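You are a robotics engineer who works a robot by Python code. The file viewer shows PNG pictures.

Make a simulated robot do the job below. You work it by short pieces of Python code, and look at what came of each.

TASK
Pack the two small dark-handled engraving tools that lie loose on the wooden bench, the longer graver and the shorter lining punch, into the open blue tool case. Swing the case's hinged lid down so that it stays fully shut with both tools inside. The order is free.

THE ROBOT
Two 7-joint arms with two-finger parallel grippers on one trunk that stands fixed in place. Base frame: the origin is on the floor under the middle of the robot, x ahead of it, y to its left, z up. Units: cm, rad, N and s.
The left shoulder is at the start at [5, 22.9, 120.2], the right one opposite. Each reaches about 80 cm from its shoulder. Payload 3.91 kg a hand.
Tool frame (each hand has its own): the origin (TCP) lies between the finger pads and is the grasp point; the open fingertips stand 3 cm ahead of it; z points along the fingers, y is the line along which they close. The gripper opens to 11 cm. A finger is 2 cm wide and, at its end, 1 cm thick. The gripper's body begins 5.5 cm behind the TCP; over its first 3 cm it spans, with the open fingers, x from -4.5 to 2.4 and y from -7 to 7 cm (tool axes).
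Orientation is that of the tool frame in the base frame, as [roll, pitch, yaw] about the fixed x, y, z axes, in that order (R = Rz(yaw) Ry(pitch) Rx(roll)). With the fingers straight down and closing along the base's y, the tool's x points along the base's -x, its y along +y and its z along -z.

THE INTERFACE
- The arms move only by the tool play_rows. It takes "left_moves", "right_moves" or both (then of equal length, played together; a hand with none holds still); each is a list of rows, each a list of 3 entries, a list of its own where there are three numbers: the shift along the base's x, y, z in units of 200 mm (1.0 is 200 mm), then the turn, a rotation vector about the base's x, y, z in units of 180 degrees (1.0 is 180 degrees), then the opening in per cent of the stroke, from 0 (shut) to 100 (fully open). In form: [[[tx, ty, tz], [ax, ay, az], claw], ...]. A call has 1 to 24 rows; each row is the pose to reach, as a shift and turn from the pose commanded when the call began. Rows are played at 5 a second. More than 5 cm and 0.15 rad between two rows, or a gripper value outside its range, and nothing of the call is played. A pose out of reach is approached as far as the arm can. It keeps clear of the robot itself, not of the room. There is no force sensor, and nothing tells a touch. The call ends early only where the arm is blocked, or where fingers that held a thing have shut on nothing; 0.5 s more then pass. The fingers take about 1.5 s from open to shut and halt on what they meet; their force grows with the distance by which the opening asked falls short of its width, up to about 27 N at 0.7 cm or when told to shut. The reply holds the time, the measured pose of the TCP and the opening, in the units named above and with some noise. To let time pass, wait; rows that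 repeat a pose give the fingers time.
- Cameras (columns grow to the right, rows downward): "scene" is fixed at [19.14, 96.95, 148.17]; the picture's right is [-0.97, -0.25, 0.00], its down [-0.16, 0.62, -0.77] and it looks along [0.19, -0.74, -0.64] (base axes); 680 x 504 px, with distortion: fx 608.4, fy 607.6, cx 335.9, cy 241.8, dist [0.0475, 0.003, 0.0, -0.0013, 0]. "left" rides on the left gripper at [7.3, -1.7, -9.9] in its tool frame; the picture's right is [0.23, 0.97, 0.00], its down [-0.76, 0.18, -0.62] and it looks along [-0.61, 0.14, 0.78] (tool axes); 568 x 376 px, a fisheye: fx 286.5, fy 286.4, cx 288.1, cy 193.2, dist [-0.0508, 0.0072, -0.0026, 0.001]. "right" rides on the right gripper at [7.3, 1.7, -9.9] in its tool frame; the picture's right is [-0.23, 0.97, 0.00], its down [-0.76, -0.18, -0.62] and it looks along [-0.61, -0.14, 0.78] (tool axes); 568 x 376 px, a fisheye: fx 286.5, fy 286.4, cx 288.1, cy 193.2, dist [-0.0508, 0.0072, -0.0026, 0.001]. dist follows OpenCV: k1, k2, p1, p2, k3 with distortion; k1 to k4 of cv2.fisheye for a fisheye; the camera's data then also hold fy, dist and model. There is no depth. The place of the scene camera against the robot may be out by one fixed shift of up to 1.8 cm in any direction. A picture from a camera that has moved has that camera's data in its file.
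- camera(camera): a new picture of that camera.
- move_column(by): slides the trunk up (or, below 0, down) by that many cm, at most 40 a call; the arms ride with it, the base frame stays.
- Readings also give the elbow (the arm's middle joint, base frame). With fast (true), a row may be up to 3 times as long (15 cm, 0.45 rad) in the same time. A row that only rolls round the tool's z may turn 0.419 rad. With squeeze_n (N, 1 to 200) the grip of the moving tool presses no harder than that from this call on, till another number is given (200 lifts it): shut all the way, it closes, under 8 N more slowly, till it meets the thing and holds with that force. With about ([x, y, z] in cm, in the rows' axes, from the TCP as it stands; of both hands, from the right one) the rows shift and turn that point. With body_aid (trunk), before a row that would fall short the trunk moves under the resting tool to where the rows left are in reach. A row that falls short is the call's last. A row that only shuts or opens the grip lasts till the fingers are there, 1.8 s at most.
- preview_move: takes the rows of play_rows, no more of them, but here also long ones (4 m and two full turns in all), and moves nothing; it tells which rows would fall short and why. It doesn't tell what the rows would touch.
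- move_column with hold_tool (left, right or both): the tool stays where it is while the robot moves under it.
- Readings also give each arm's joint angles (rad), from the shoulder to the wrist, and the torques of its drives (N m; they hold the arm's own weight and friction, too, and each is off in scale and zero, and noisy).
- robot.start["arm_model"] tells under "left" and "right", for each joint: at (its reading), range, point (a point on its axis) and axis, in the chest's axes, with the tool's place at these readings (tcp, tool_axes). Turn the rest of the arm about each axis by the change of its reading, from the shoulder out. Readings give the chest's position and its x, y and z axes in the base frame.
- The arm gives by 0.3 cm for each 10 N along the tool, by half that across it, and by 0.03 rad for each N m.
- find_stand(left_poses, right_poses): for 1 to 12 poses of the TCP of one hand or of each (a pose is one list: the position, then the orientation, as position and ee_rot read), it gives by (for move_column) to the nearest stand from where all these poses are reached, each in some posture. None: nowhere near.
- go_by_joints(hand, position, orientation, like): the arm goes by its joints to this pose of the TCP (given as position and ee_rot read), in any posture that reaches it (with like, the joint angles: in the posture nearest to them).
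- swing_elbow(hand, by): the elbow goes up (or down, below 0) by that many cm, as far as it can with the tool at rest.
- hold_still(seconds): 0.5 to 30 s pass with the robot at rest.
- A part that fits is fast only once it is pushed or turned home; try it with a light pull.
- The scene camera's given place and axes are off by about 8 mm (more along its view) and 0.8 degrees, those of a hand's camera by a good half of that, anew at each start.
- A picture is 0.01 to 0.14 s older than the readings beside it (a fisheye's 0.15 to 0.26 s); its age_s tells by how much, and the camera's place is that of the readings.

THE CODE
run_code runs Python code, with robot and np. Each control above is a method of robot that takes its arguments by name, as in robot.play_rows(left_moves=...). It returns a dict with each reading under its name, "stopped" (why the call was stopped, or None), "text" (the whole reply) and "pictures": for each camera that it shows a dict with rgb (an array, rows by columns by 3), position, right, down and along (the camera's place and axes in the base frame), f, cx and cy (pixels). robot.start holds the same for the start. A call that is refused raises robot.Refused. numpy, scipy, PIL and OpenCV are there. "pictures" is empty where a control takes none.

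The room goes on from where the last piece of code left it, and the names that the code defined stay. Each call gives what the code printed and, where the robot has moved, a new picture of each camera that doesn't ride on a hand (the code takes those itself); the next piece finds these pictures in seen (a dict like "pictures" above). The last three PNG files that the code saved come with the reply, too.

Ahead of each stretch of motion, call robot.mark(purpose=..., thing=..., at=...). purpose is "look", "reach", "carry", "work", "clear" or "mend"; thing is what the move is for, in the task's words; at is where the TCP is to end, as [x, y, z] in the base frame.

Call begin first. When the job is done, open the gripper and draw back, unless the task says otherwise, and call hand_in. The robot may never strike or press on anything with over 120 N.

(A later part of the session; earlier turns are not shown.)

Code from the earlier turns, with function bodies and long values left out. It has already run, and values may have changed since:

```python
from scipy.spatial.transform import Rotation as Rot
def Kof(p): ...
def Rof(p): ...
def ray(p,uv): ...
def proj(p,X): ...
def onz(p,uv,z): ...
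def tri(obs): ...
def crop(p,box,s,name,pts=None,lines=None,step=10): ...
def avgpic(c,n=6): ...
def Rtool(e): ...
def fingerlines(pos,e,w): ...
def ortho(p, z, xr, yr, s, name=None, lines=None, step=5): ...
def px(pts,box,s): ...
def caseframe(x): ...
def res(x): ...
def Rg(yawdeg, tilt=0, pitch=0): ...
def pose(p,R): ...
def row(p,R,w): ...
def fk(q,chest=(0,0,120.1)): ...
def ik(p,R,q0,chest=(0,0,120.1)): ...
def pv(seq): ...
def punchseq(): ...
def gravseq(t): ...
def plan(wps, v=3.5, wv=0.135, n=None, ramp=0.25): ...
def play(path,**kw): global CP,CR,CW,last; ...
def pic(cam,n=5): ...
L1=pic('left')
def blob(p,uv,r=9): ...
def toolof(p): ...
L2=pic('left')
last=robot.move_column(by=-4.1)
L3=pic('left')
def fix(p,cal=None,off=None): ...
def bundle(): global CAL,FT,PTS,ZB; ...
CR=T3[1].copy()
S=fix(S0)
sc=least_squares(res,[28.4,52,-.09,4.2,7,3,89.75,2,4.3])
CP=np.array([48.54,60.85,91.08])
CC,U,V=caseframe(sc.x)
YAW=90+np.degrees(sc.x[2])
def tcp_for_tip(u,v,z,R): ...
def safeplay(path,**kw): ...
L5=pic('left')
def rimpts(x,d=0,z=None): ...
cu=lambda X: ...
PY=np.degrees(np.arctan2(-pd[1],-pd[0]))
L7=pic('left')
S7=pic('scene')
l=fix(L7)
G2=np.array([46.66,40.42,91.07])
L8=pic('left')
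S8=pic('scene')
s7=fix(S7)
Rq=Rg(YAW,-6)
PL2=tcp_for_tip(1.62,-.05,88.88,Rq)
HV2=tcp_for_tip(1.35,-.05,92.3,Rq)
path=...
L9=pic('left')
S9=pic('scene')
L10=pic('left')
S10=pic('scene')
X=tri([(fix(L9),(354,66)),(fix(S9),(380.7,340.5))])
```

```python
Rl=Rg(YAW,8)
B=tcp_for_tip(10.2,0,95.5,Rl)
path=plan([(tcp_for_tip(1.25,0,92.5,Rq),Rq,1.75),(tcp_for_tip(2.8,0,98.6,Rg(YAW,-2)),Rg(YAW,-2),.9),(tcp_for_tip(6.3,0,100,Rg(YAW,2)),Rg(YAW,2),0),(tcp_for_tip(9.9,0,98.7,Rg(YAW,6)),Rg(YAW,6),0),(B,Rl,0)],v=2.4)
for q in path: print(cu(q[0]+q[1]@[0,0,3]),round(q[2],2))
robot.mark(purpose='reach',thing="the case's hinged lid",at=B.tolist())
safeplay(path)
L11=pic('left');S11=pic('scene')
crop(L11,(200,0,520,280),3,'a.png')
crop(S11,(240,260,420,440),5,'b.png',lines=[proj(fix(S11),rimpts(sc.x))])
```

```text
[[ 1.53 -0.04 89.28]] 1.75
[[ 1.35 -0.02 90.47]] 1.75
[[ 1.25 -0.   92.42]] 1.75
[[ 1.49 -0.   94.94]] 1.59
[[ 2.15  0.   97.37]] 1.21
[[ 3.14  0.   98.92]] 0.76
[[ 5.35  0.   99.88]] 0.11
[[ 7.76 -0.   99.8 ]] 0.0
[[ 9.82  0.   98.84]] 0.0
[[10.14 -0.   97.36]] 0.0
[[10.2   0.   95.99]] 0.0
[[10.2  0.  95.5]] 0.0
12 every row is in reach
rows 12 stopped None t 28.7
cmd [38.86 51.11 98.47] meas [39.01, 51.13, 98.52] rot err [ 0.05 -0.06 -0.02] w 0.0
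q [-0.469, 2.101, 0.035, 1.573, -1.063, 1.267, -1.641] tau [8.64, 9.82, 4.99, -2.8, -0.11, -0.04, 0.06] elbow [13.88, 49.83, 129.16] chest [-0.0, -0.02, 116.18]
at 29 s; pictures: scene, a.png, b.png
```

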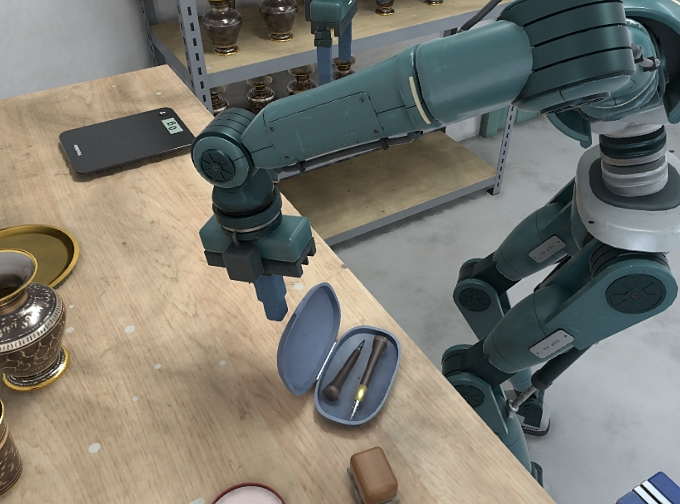

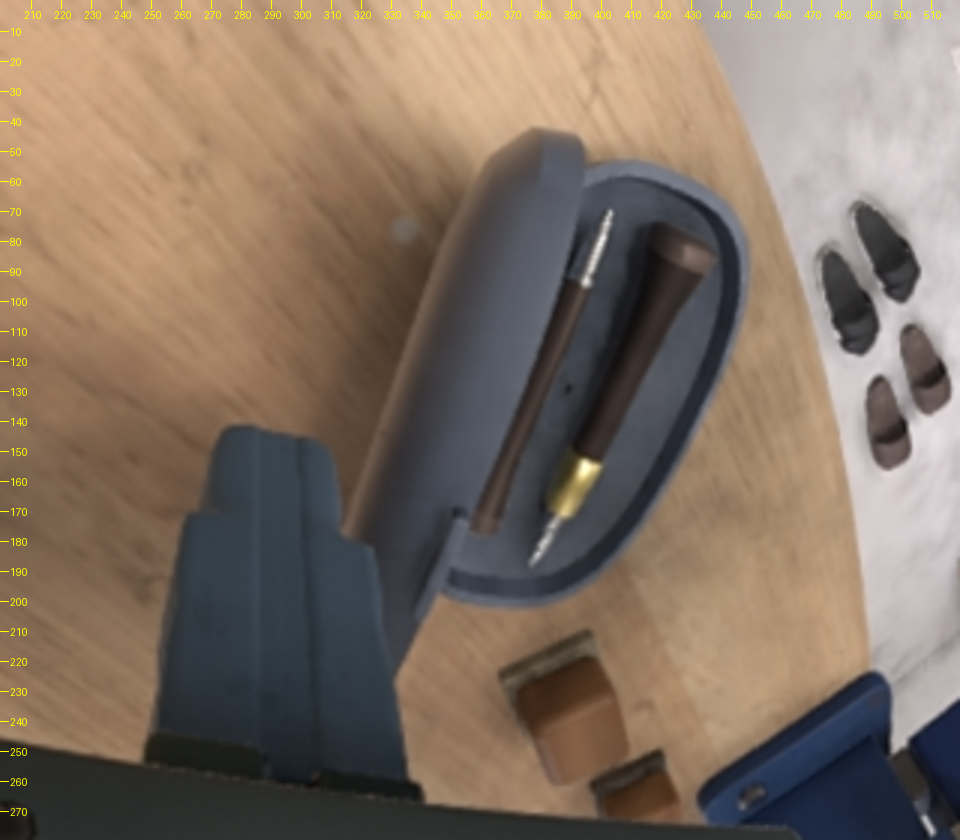

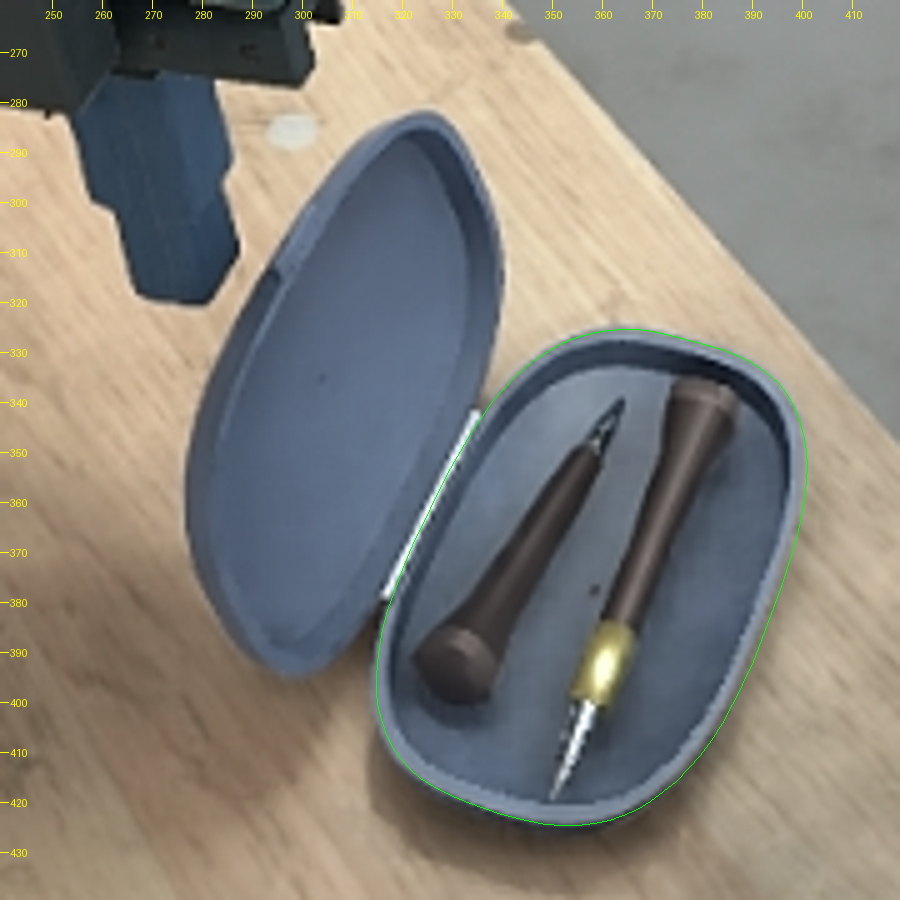

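```python
def lidwp(th,r=6.4,n=1.4):
    t=np.radians(th);u=4.2-r*np.cos(t)+n*np.sin(t);z=89.68+r*np.sin(t)+n*np.cos(t)
    R=Rg(YAW,8*th/112)
    return (tcp_for_tip(u+.6+.35*np.sin(t),0,z,R),R,0)
wps=[lidwp(110,6.8),lidwp(95,6.6),lidwp(82,6.4),lidwp(70,6.3)]
robot.mark(purpose='work',thing="the case's hinged lid",at=wps[-1][0].tolist())
path=plan(wps,v=1.1)
safeplay(path)
L12=pic('left');S12=pic('scene')
crop(L12,(160,0,520,280),3,'a.png',lines=[proj(fix(L12),rimpts(sc.x))])
crop(S12,(260,260,440,440),5,'b.png',lines=[proj(fix(S12),rimpts(sc.x))])
```

```text
8 every row is in reach
rows 8 stopped None t 30.7
cmd [32.82 51.67 99.07] meas [32.84, 51.75, 98.98] rot err [ 0.24  0.05 -0.01] w 0.0
q [0.005, 2.047, -0.374, 1.798, -1.154, 1.232, -1.621] tau [5.75, 12.1, 5.66, -2.31, -0.05, 0.07, 0.06] elbow [6.75, 50.9, 129.5] chest [-0.0, -0.02, 116.18]
at 31 s; pictures: scene, a.png, b.png
```

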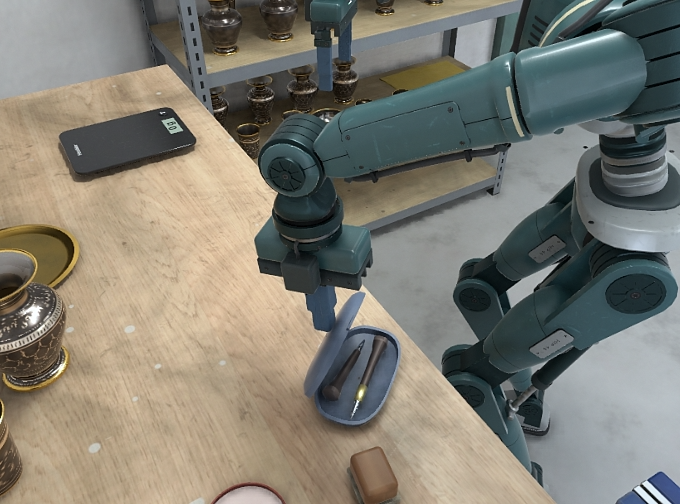

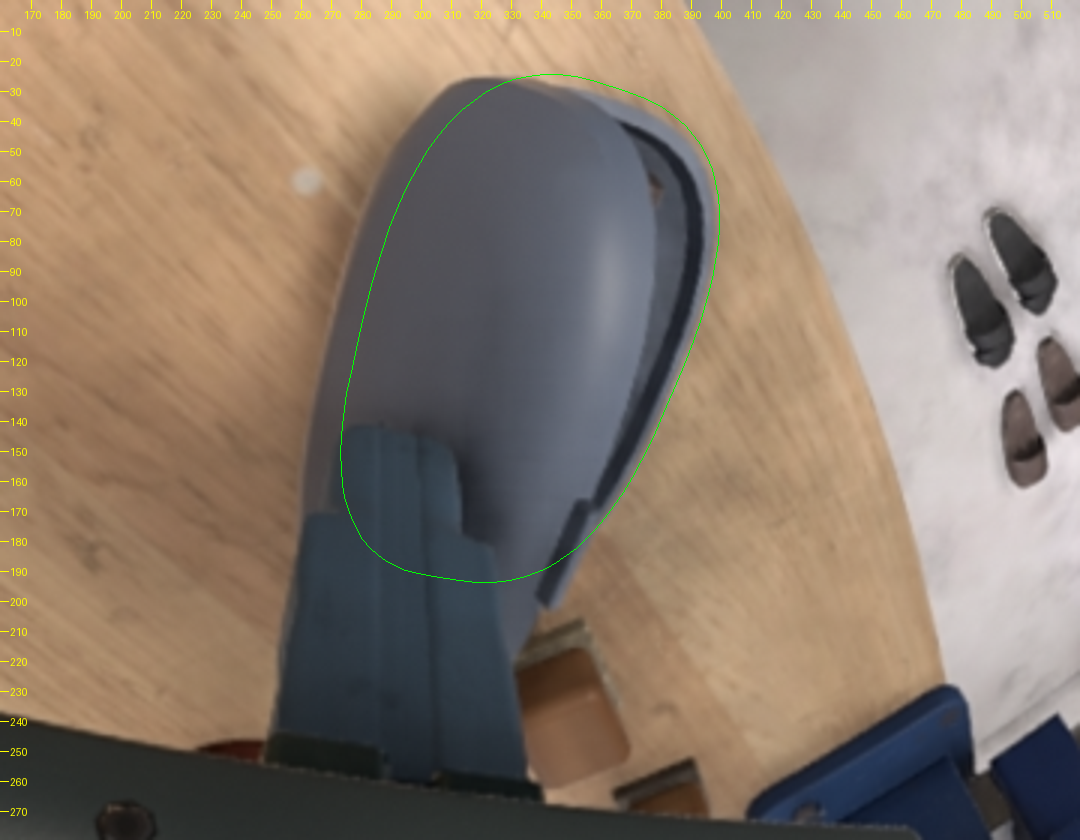

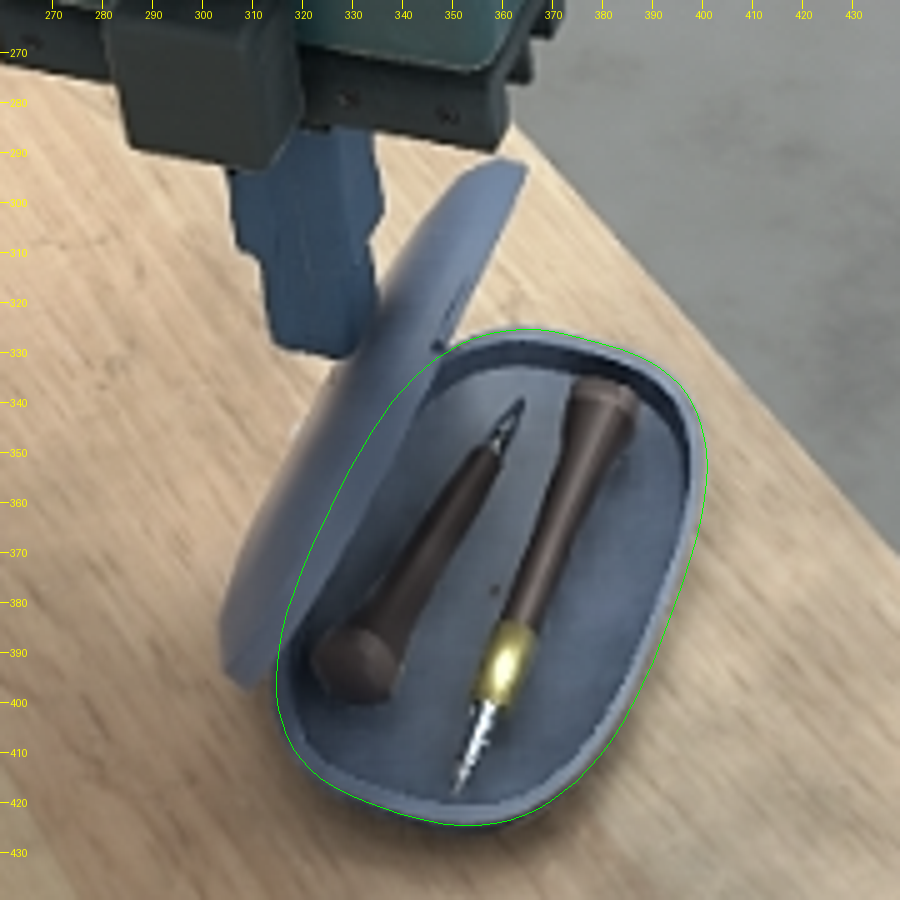

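```python
X=tri([(fix(S12),(347,328.7)),(fix(L12),(341,200))]);c_=cu(X[0])[0];print(X,c_,np.degrees(np.arctan2(c_[2]-89.68,4.2-c_[0])))
wps=[lidwp(55,6.3),lidwp(40,6.3),lidwp(25,6.3),lidwp(12,6.3),lidwp(4,6.3)]
robot.mark(purpose='work',thing="the case's hinged lid",at=wps[-1][0].tolist())
path=plan(wps,v=1.1)
safeplay(path)
L13=pic('left');S13=pic('scene');R13=pic('right')
crop(L13,(140,0,460,280),3,'a.png',lines=[proj(fix(L13),rimpts(sc.x))])
crop(S13,(290,300,430,440),7,'b.png')
crop(R13,(0,0,568,376),2,'c.png',step=20)
print(cu(CP+CR@[0,0,3]))
```

```text
(array([29.59, 53.17, 97.69]), [0.05, 0.05]) [ 1.2   1.19 97.69] 69.45014592668471
10 every row is in reach
rows 10 stopped None t 33.0
cmd [26.94 52.23 94.52] meas [26.92, 52.2, 94.41] rot err [ 0.12  0.02 -0.13] w 0.0
q [0.255, 2.121, -0.819, 1.984, -1.204, 0.939, -1.674] tau [3.24, 11.11, 4.82, -2.14, -0.11, -0.07, 0.08] elbow [2.48, 50.03, 130.65] chest [-0.0, -0.02, 116.18]
[[-1.36  0.   91.52]]
at 33 s; pictures: scene, a.png, b.png, c.png
```

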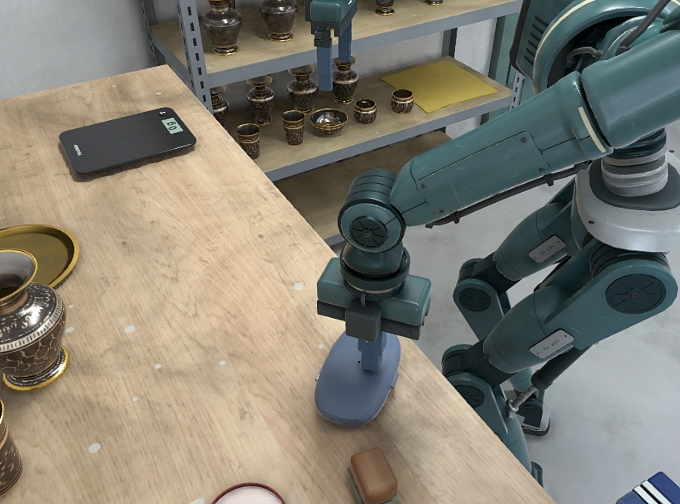

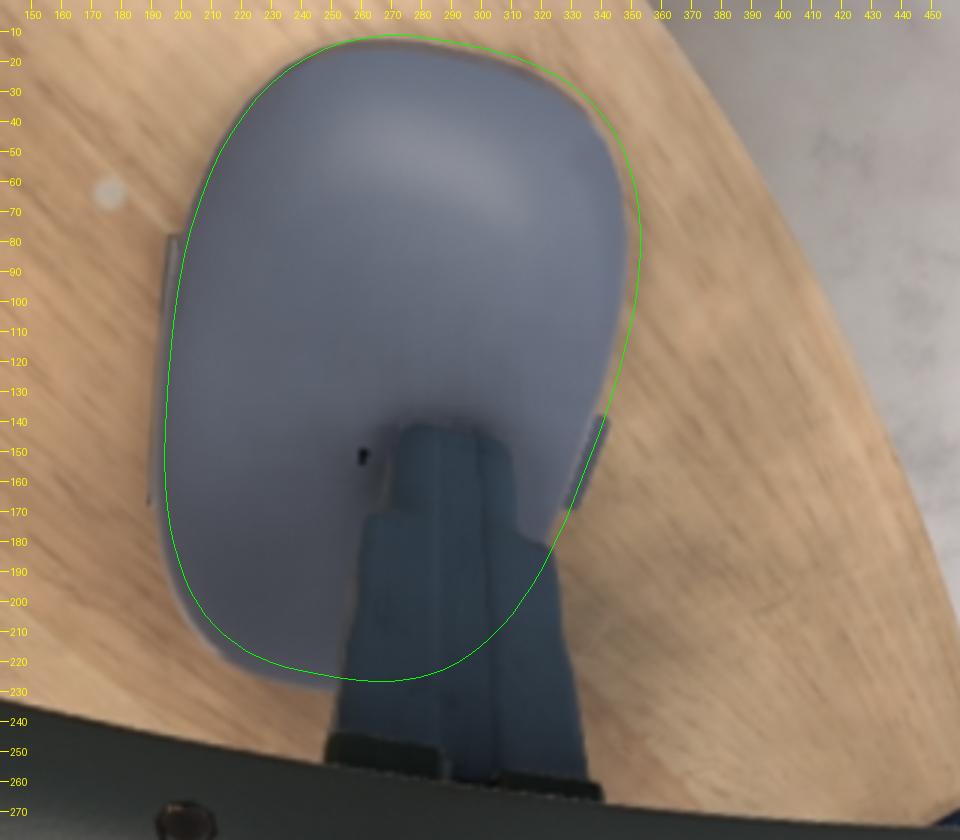

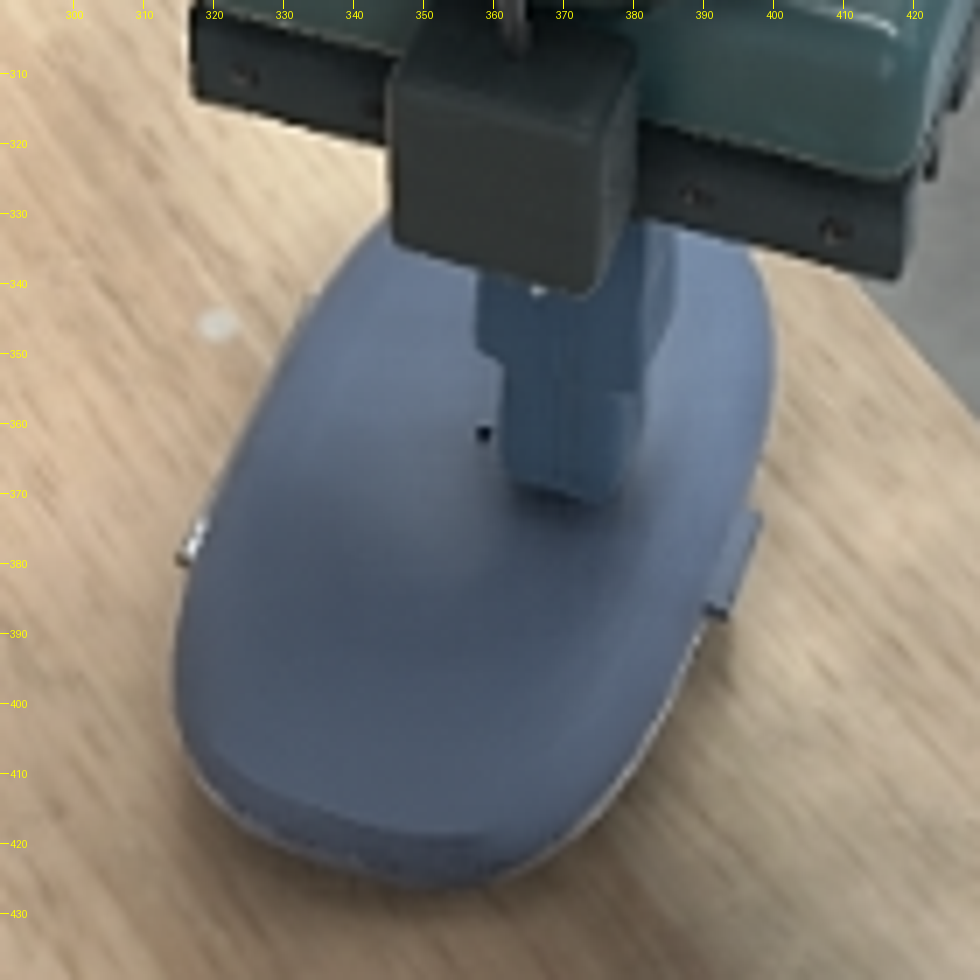

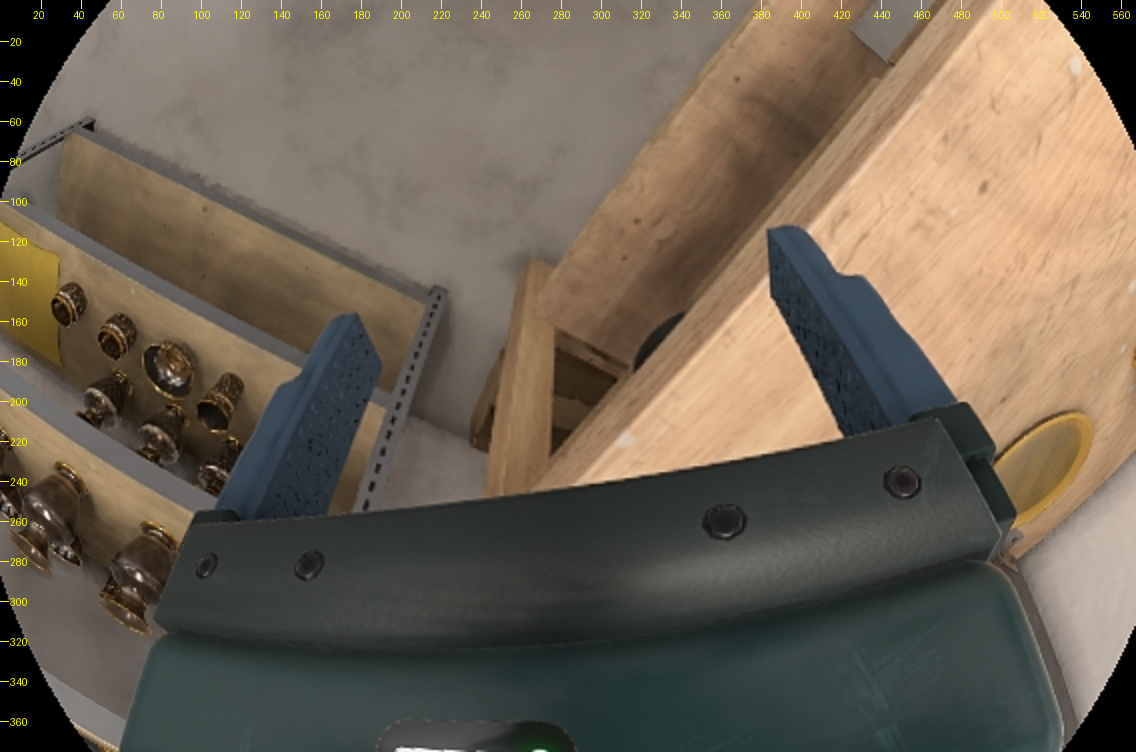

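```python
a,b=fix(S13),fix(L13)
for nm,o in [('tab+',[(a,(391.7,387)),(b,(329.3,168.5))]),('tab-',[(a,(396.7,372.8)),(b,(339.8,138.5))]),('centre',[(a,(358.6,361.5)),(b,(260.3,151.5))]),('h2',[(a,(316,379.5)),(b,(190,167.5))])]:
    X=tri(o);c_=cu(X[0])[0];print(nm,X[1],c_,np.degrees(np.arctan2(c_[2]-89.68,4.2-c_[0])))
print('lid edge at +v end',cu(onz(a,[(350,425),(370,420),(322,414)],89.5)))
```

```text
tab+ [0.07, 0.07] [-4.23  1.09 89.75] 0.4708336937549404
tab- [0.08, 0.08] [-4.21 -1.06 89.73] 0.3668272926541015
centre [0.06, 0.06] [ 0.17  0.   91.2 ] 20.665833646476838
h2 [0.07, 0.07] [ 4.39  2.99 89.63] -166.20235855106552
lid edge at +v end [[-1.4   7.27 89.5 ]
 [-3.26  5.92 89.5 ]
 [ 1.98  7.02 89.5 ]]
at 33 s; pictures: none, as the robot has not moved
```

```python
Rz0=Rg(YAW,0);PR=tcp_for_tip(-1.4,0,91.0,Rz0)
robot.mark(purpose='work',thing="the case's hinged lid",at=PR.tolist())
safeplay(plan([(PR,Rz0,0)],n=3))
S14=pic('scene');L14=pic('left')
END=np.array([25.0,44.0,110.0])
robot.mark(purpose='clear',thing='blue tool case',at=END.tolist())
safeplay(plan([(PR+[0,-.2,3.5],Rz0,0),(END,Rz0,11)],v=2.4))
S15=pic('scene');L15=pic('left')
crop(S14,(290,300,430,440),7,'a.png')
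crop(S15,(290,300,430,440),7,'b.png')
crop(L15,(0,0,568,376),2,'c.png',step=20)
```

```text
3 every row is in reach
rows 3 stopped None t 33.8
cmd [26.89 52.23 94.  ] meas [26.89, 52.19, 94.26] rot err [ 0.28 -0.06 -0.13] w 0.0
q [0.257, 2.117, -0.829, 1.988, -1.215, 0.92, -1.669] tau [1.93, 9.18, 3.49, -1.6, -0.3, -0.39, 0.12] elbow [2.48, 50.03, 130.65] chest [-0.03, -0.07, 116.19]
11 every row is in reach
rows 11 stopped None t 36.5
cmd [ 25.  44. 110.] meas [24.99, 44.0, 110.03] rot err [ 0.05 -0.04 -0.02] w 10.97
q [0.581, 2.311, -0.545, 2.178, -0.979, 1.368, -1.527] tau [2.08, 8.14, 4.57, -2.98, -0.05, -0.11, 0.06] elbow [-4.61, 46.37, 133.97] chest [-0.0, -0.02, 116.25]
at 36 s; pictures: scene, a.png, b.png, c.png
```

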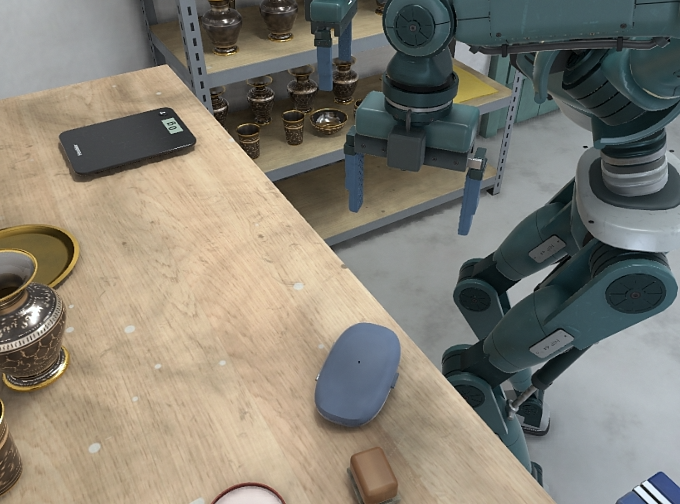

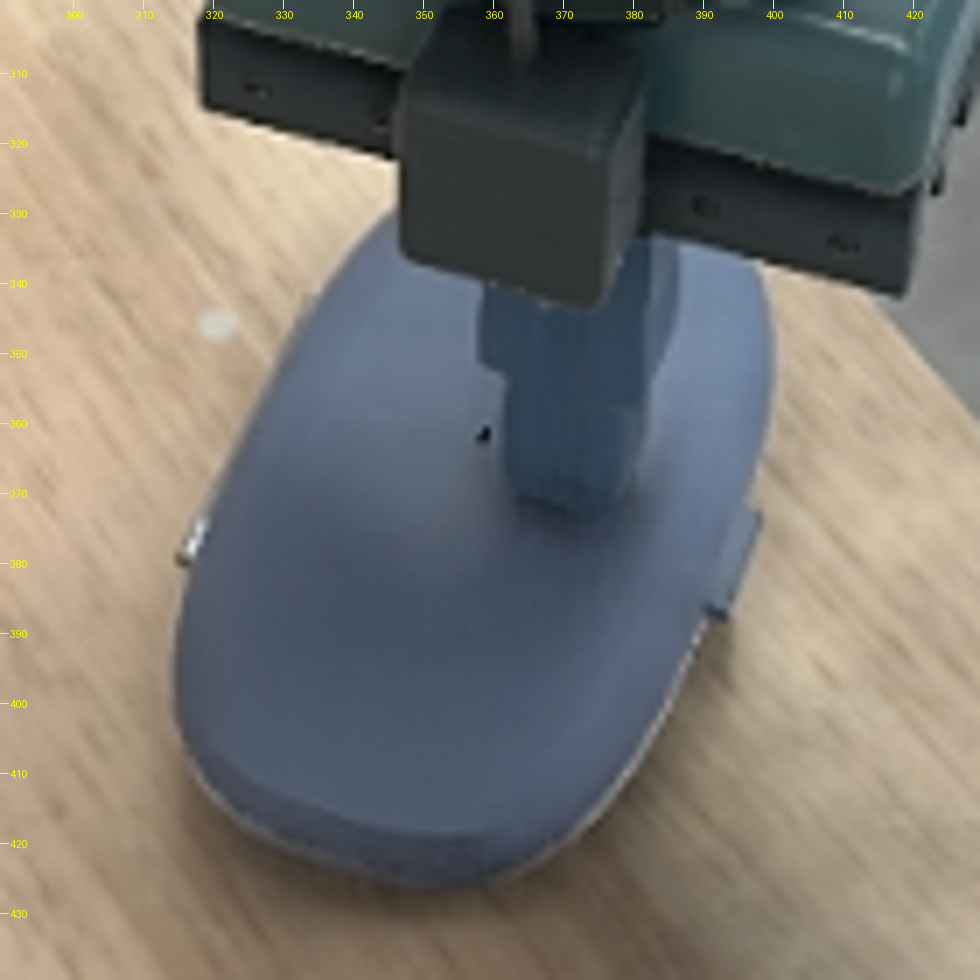

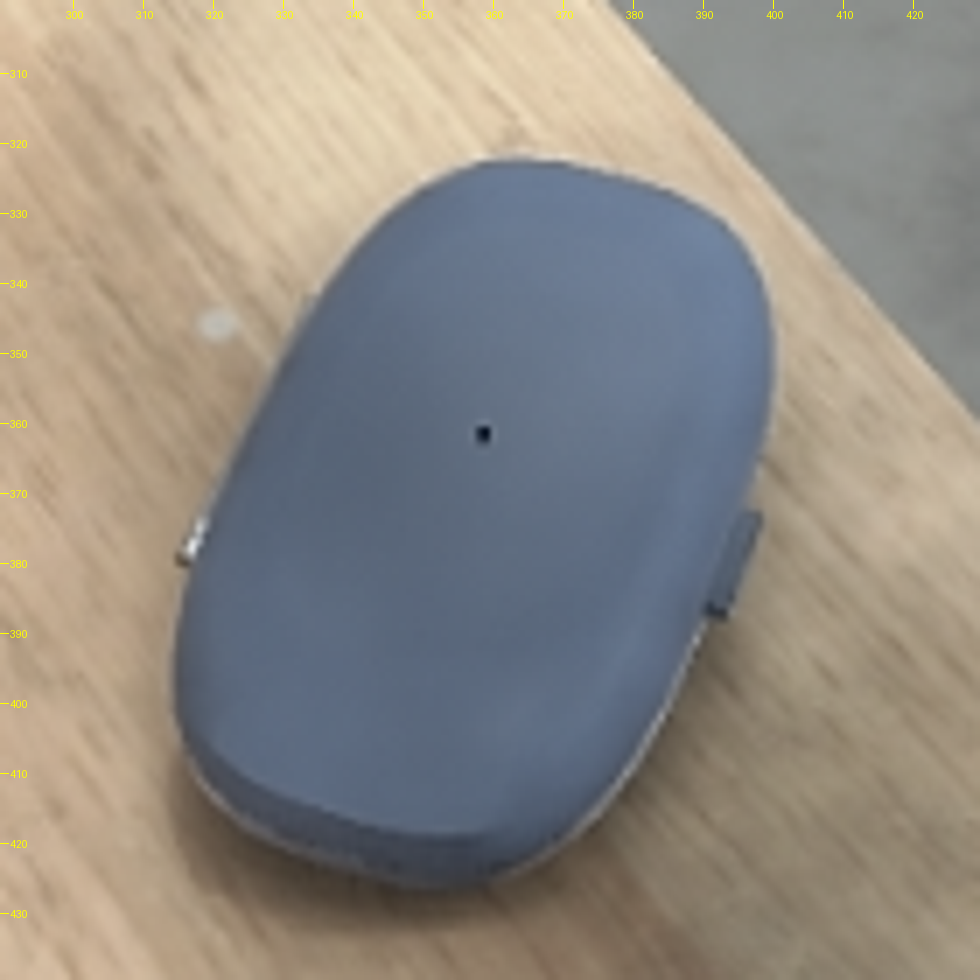

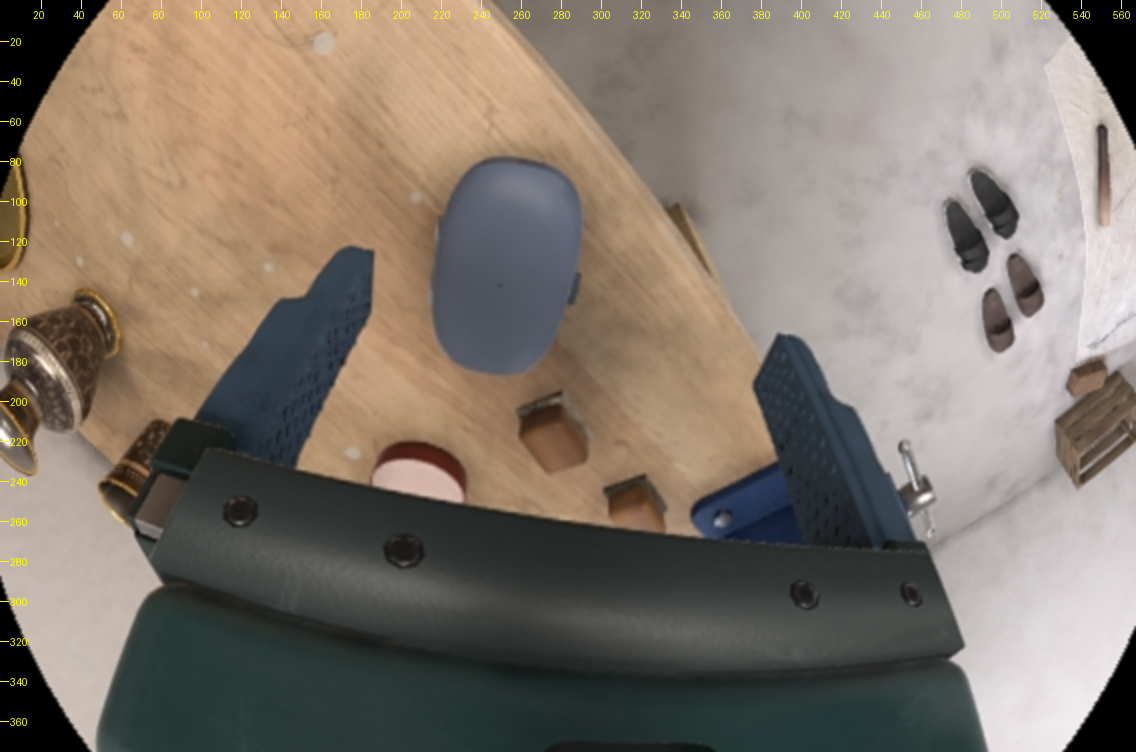

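Request:
hand_in()

```text
Handed in.
```

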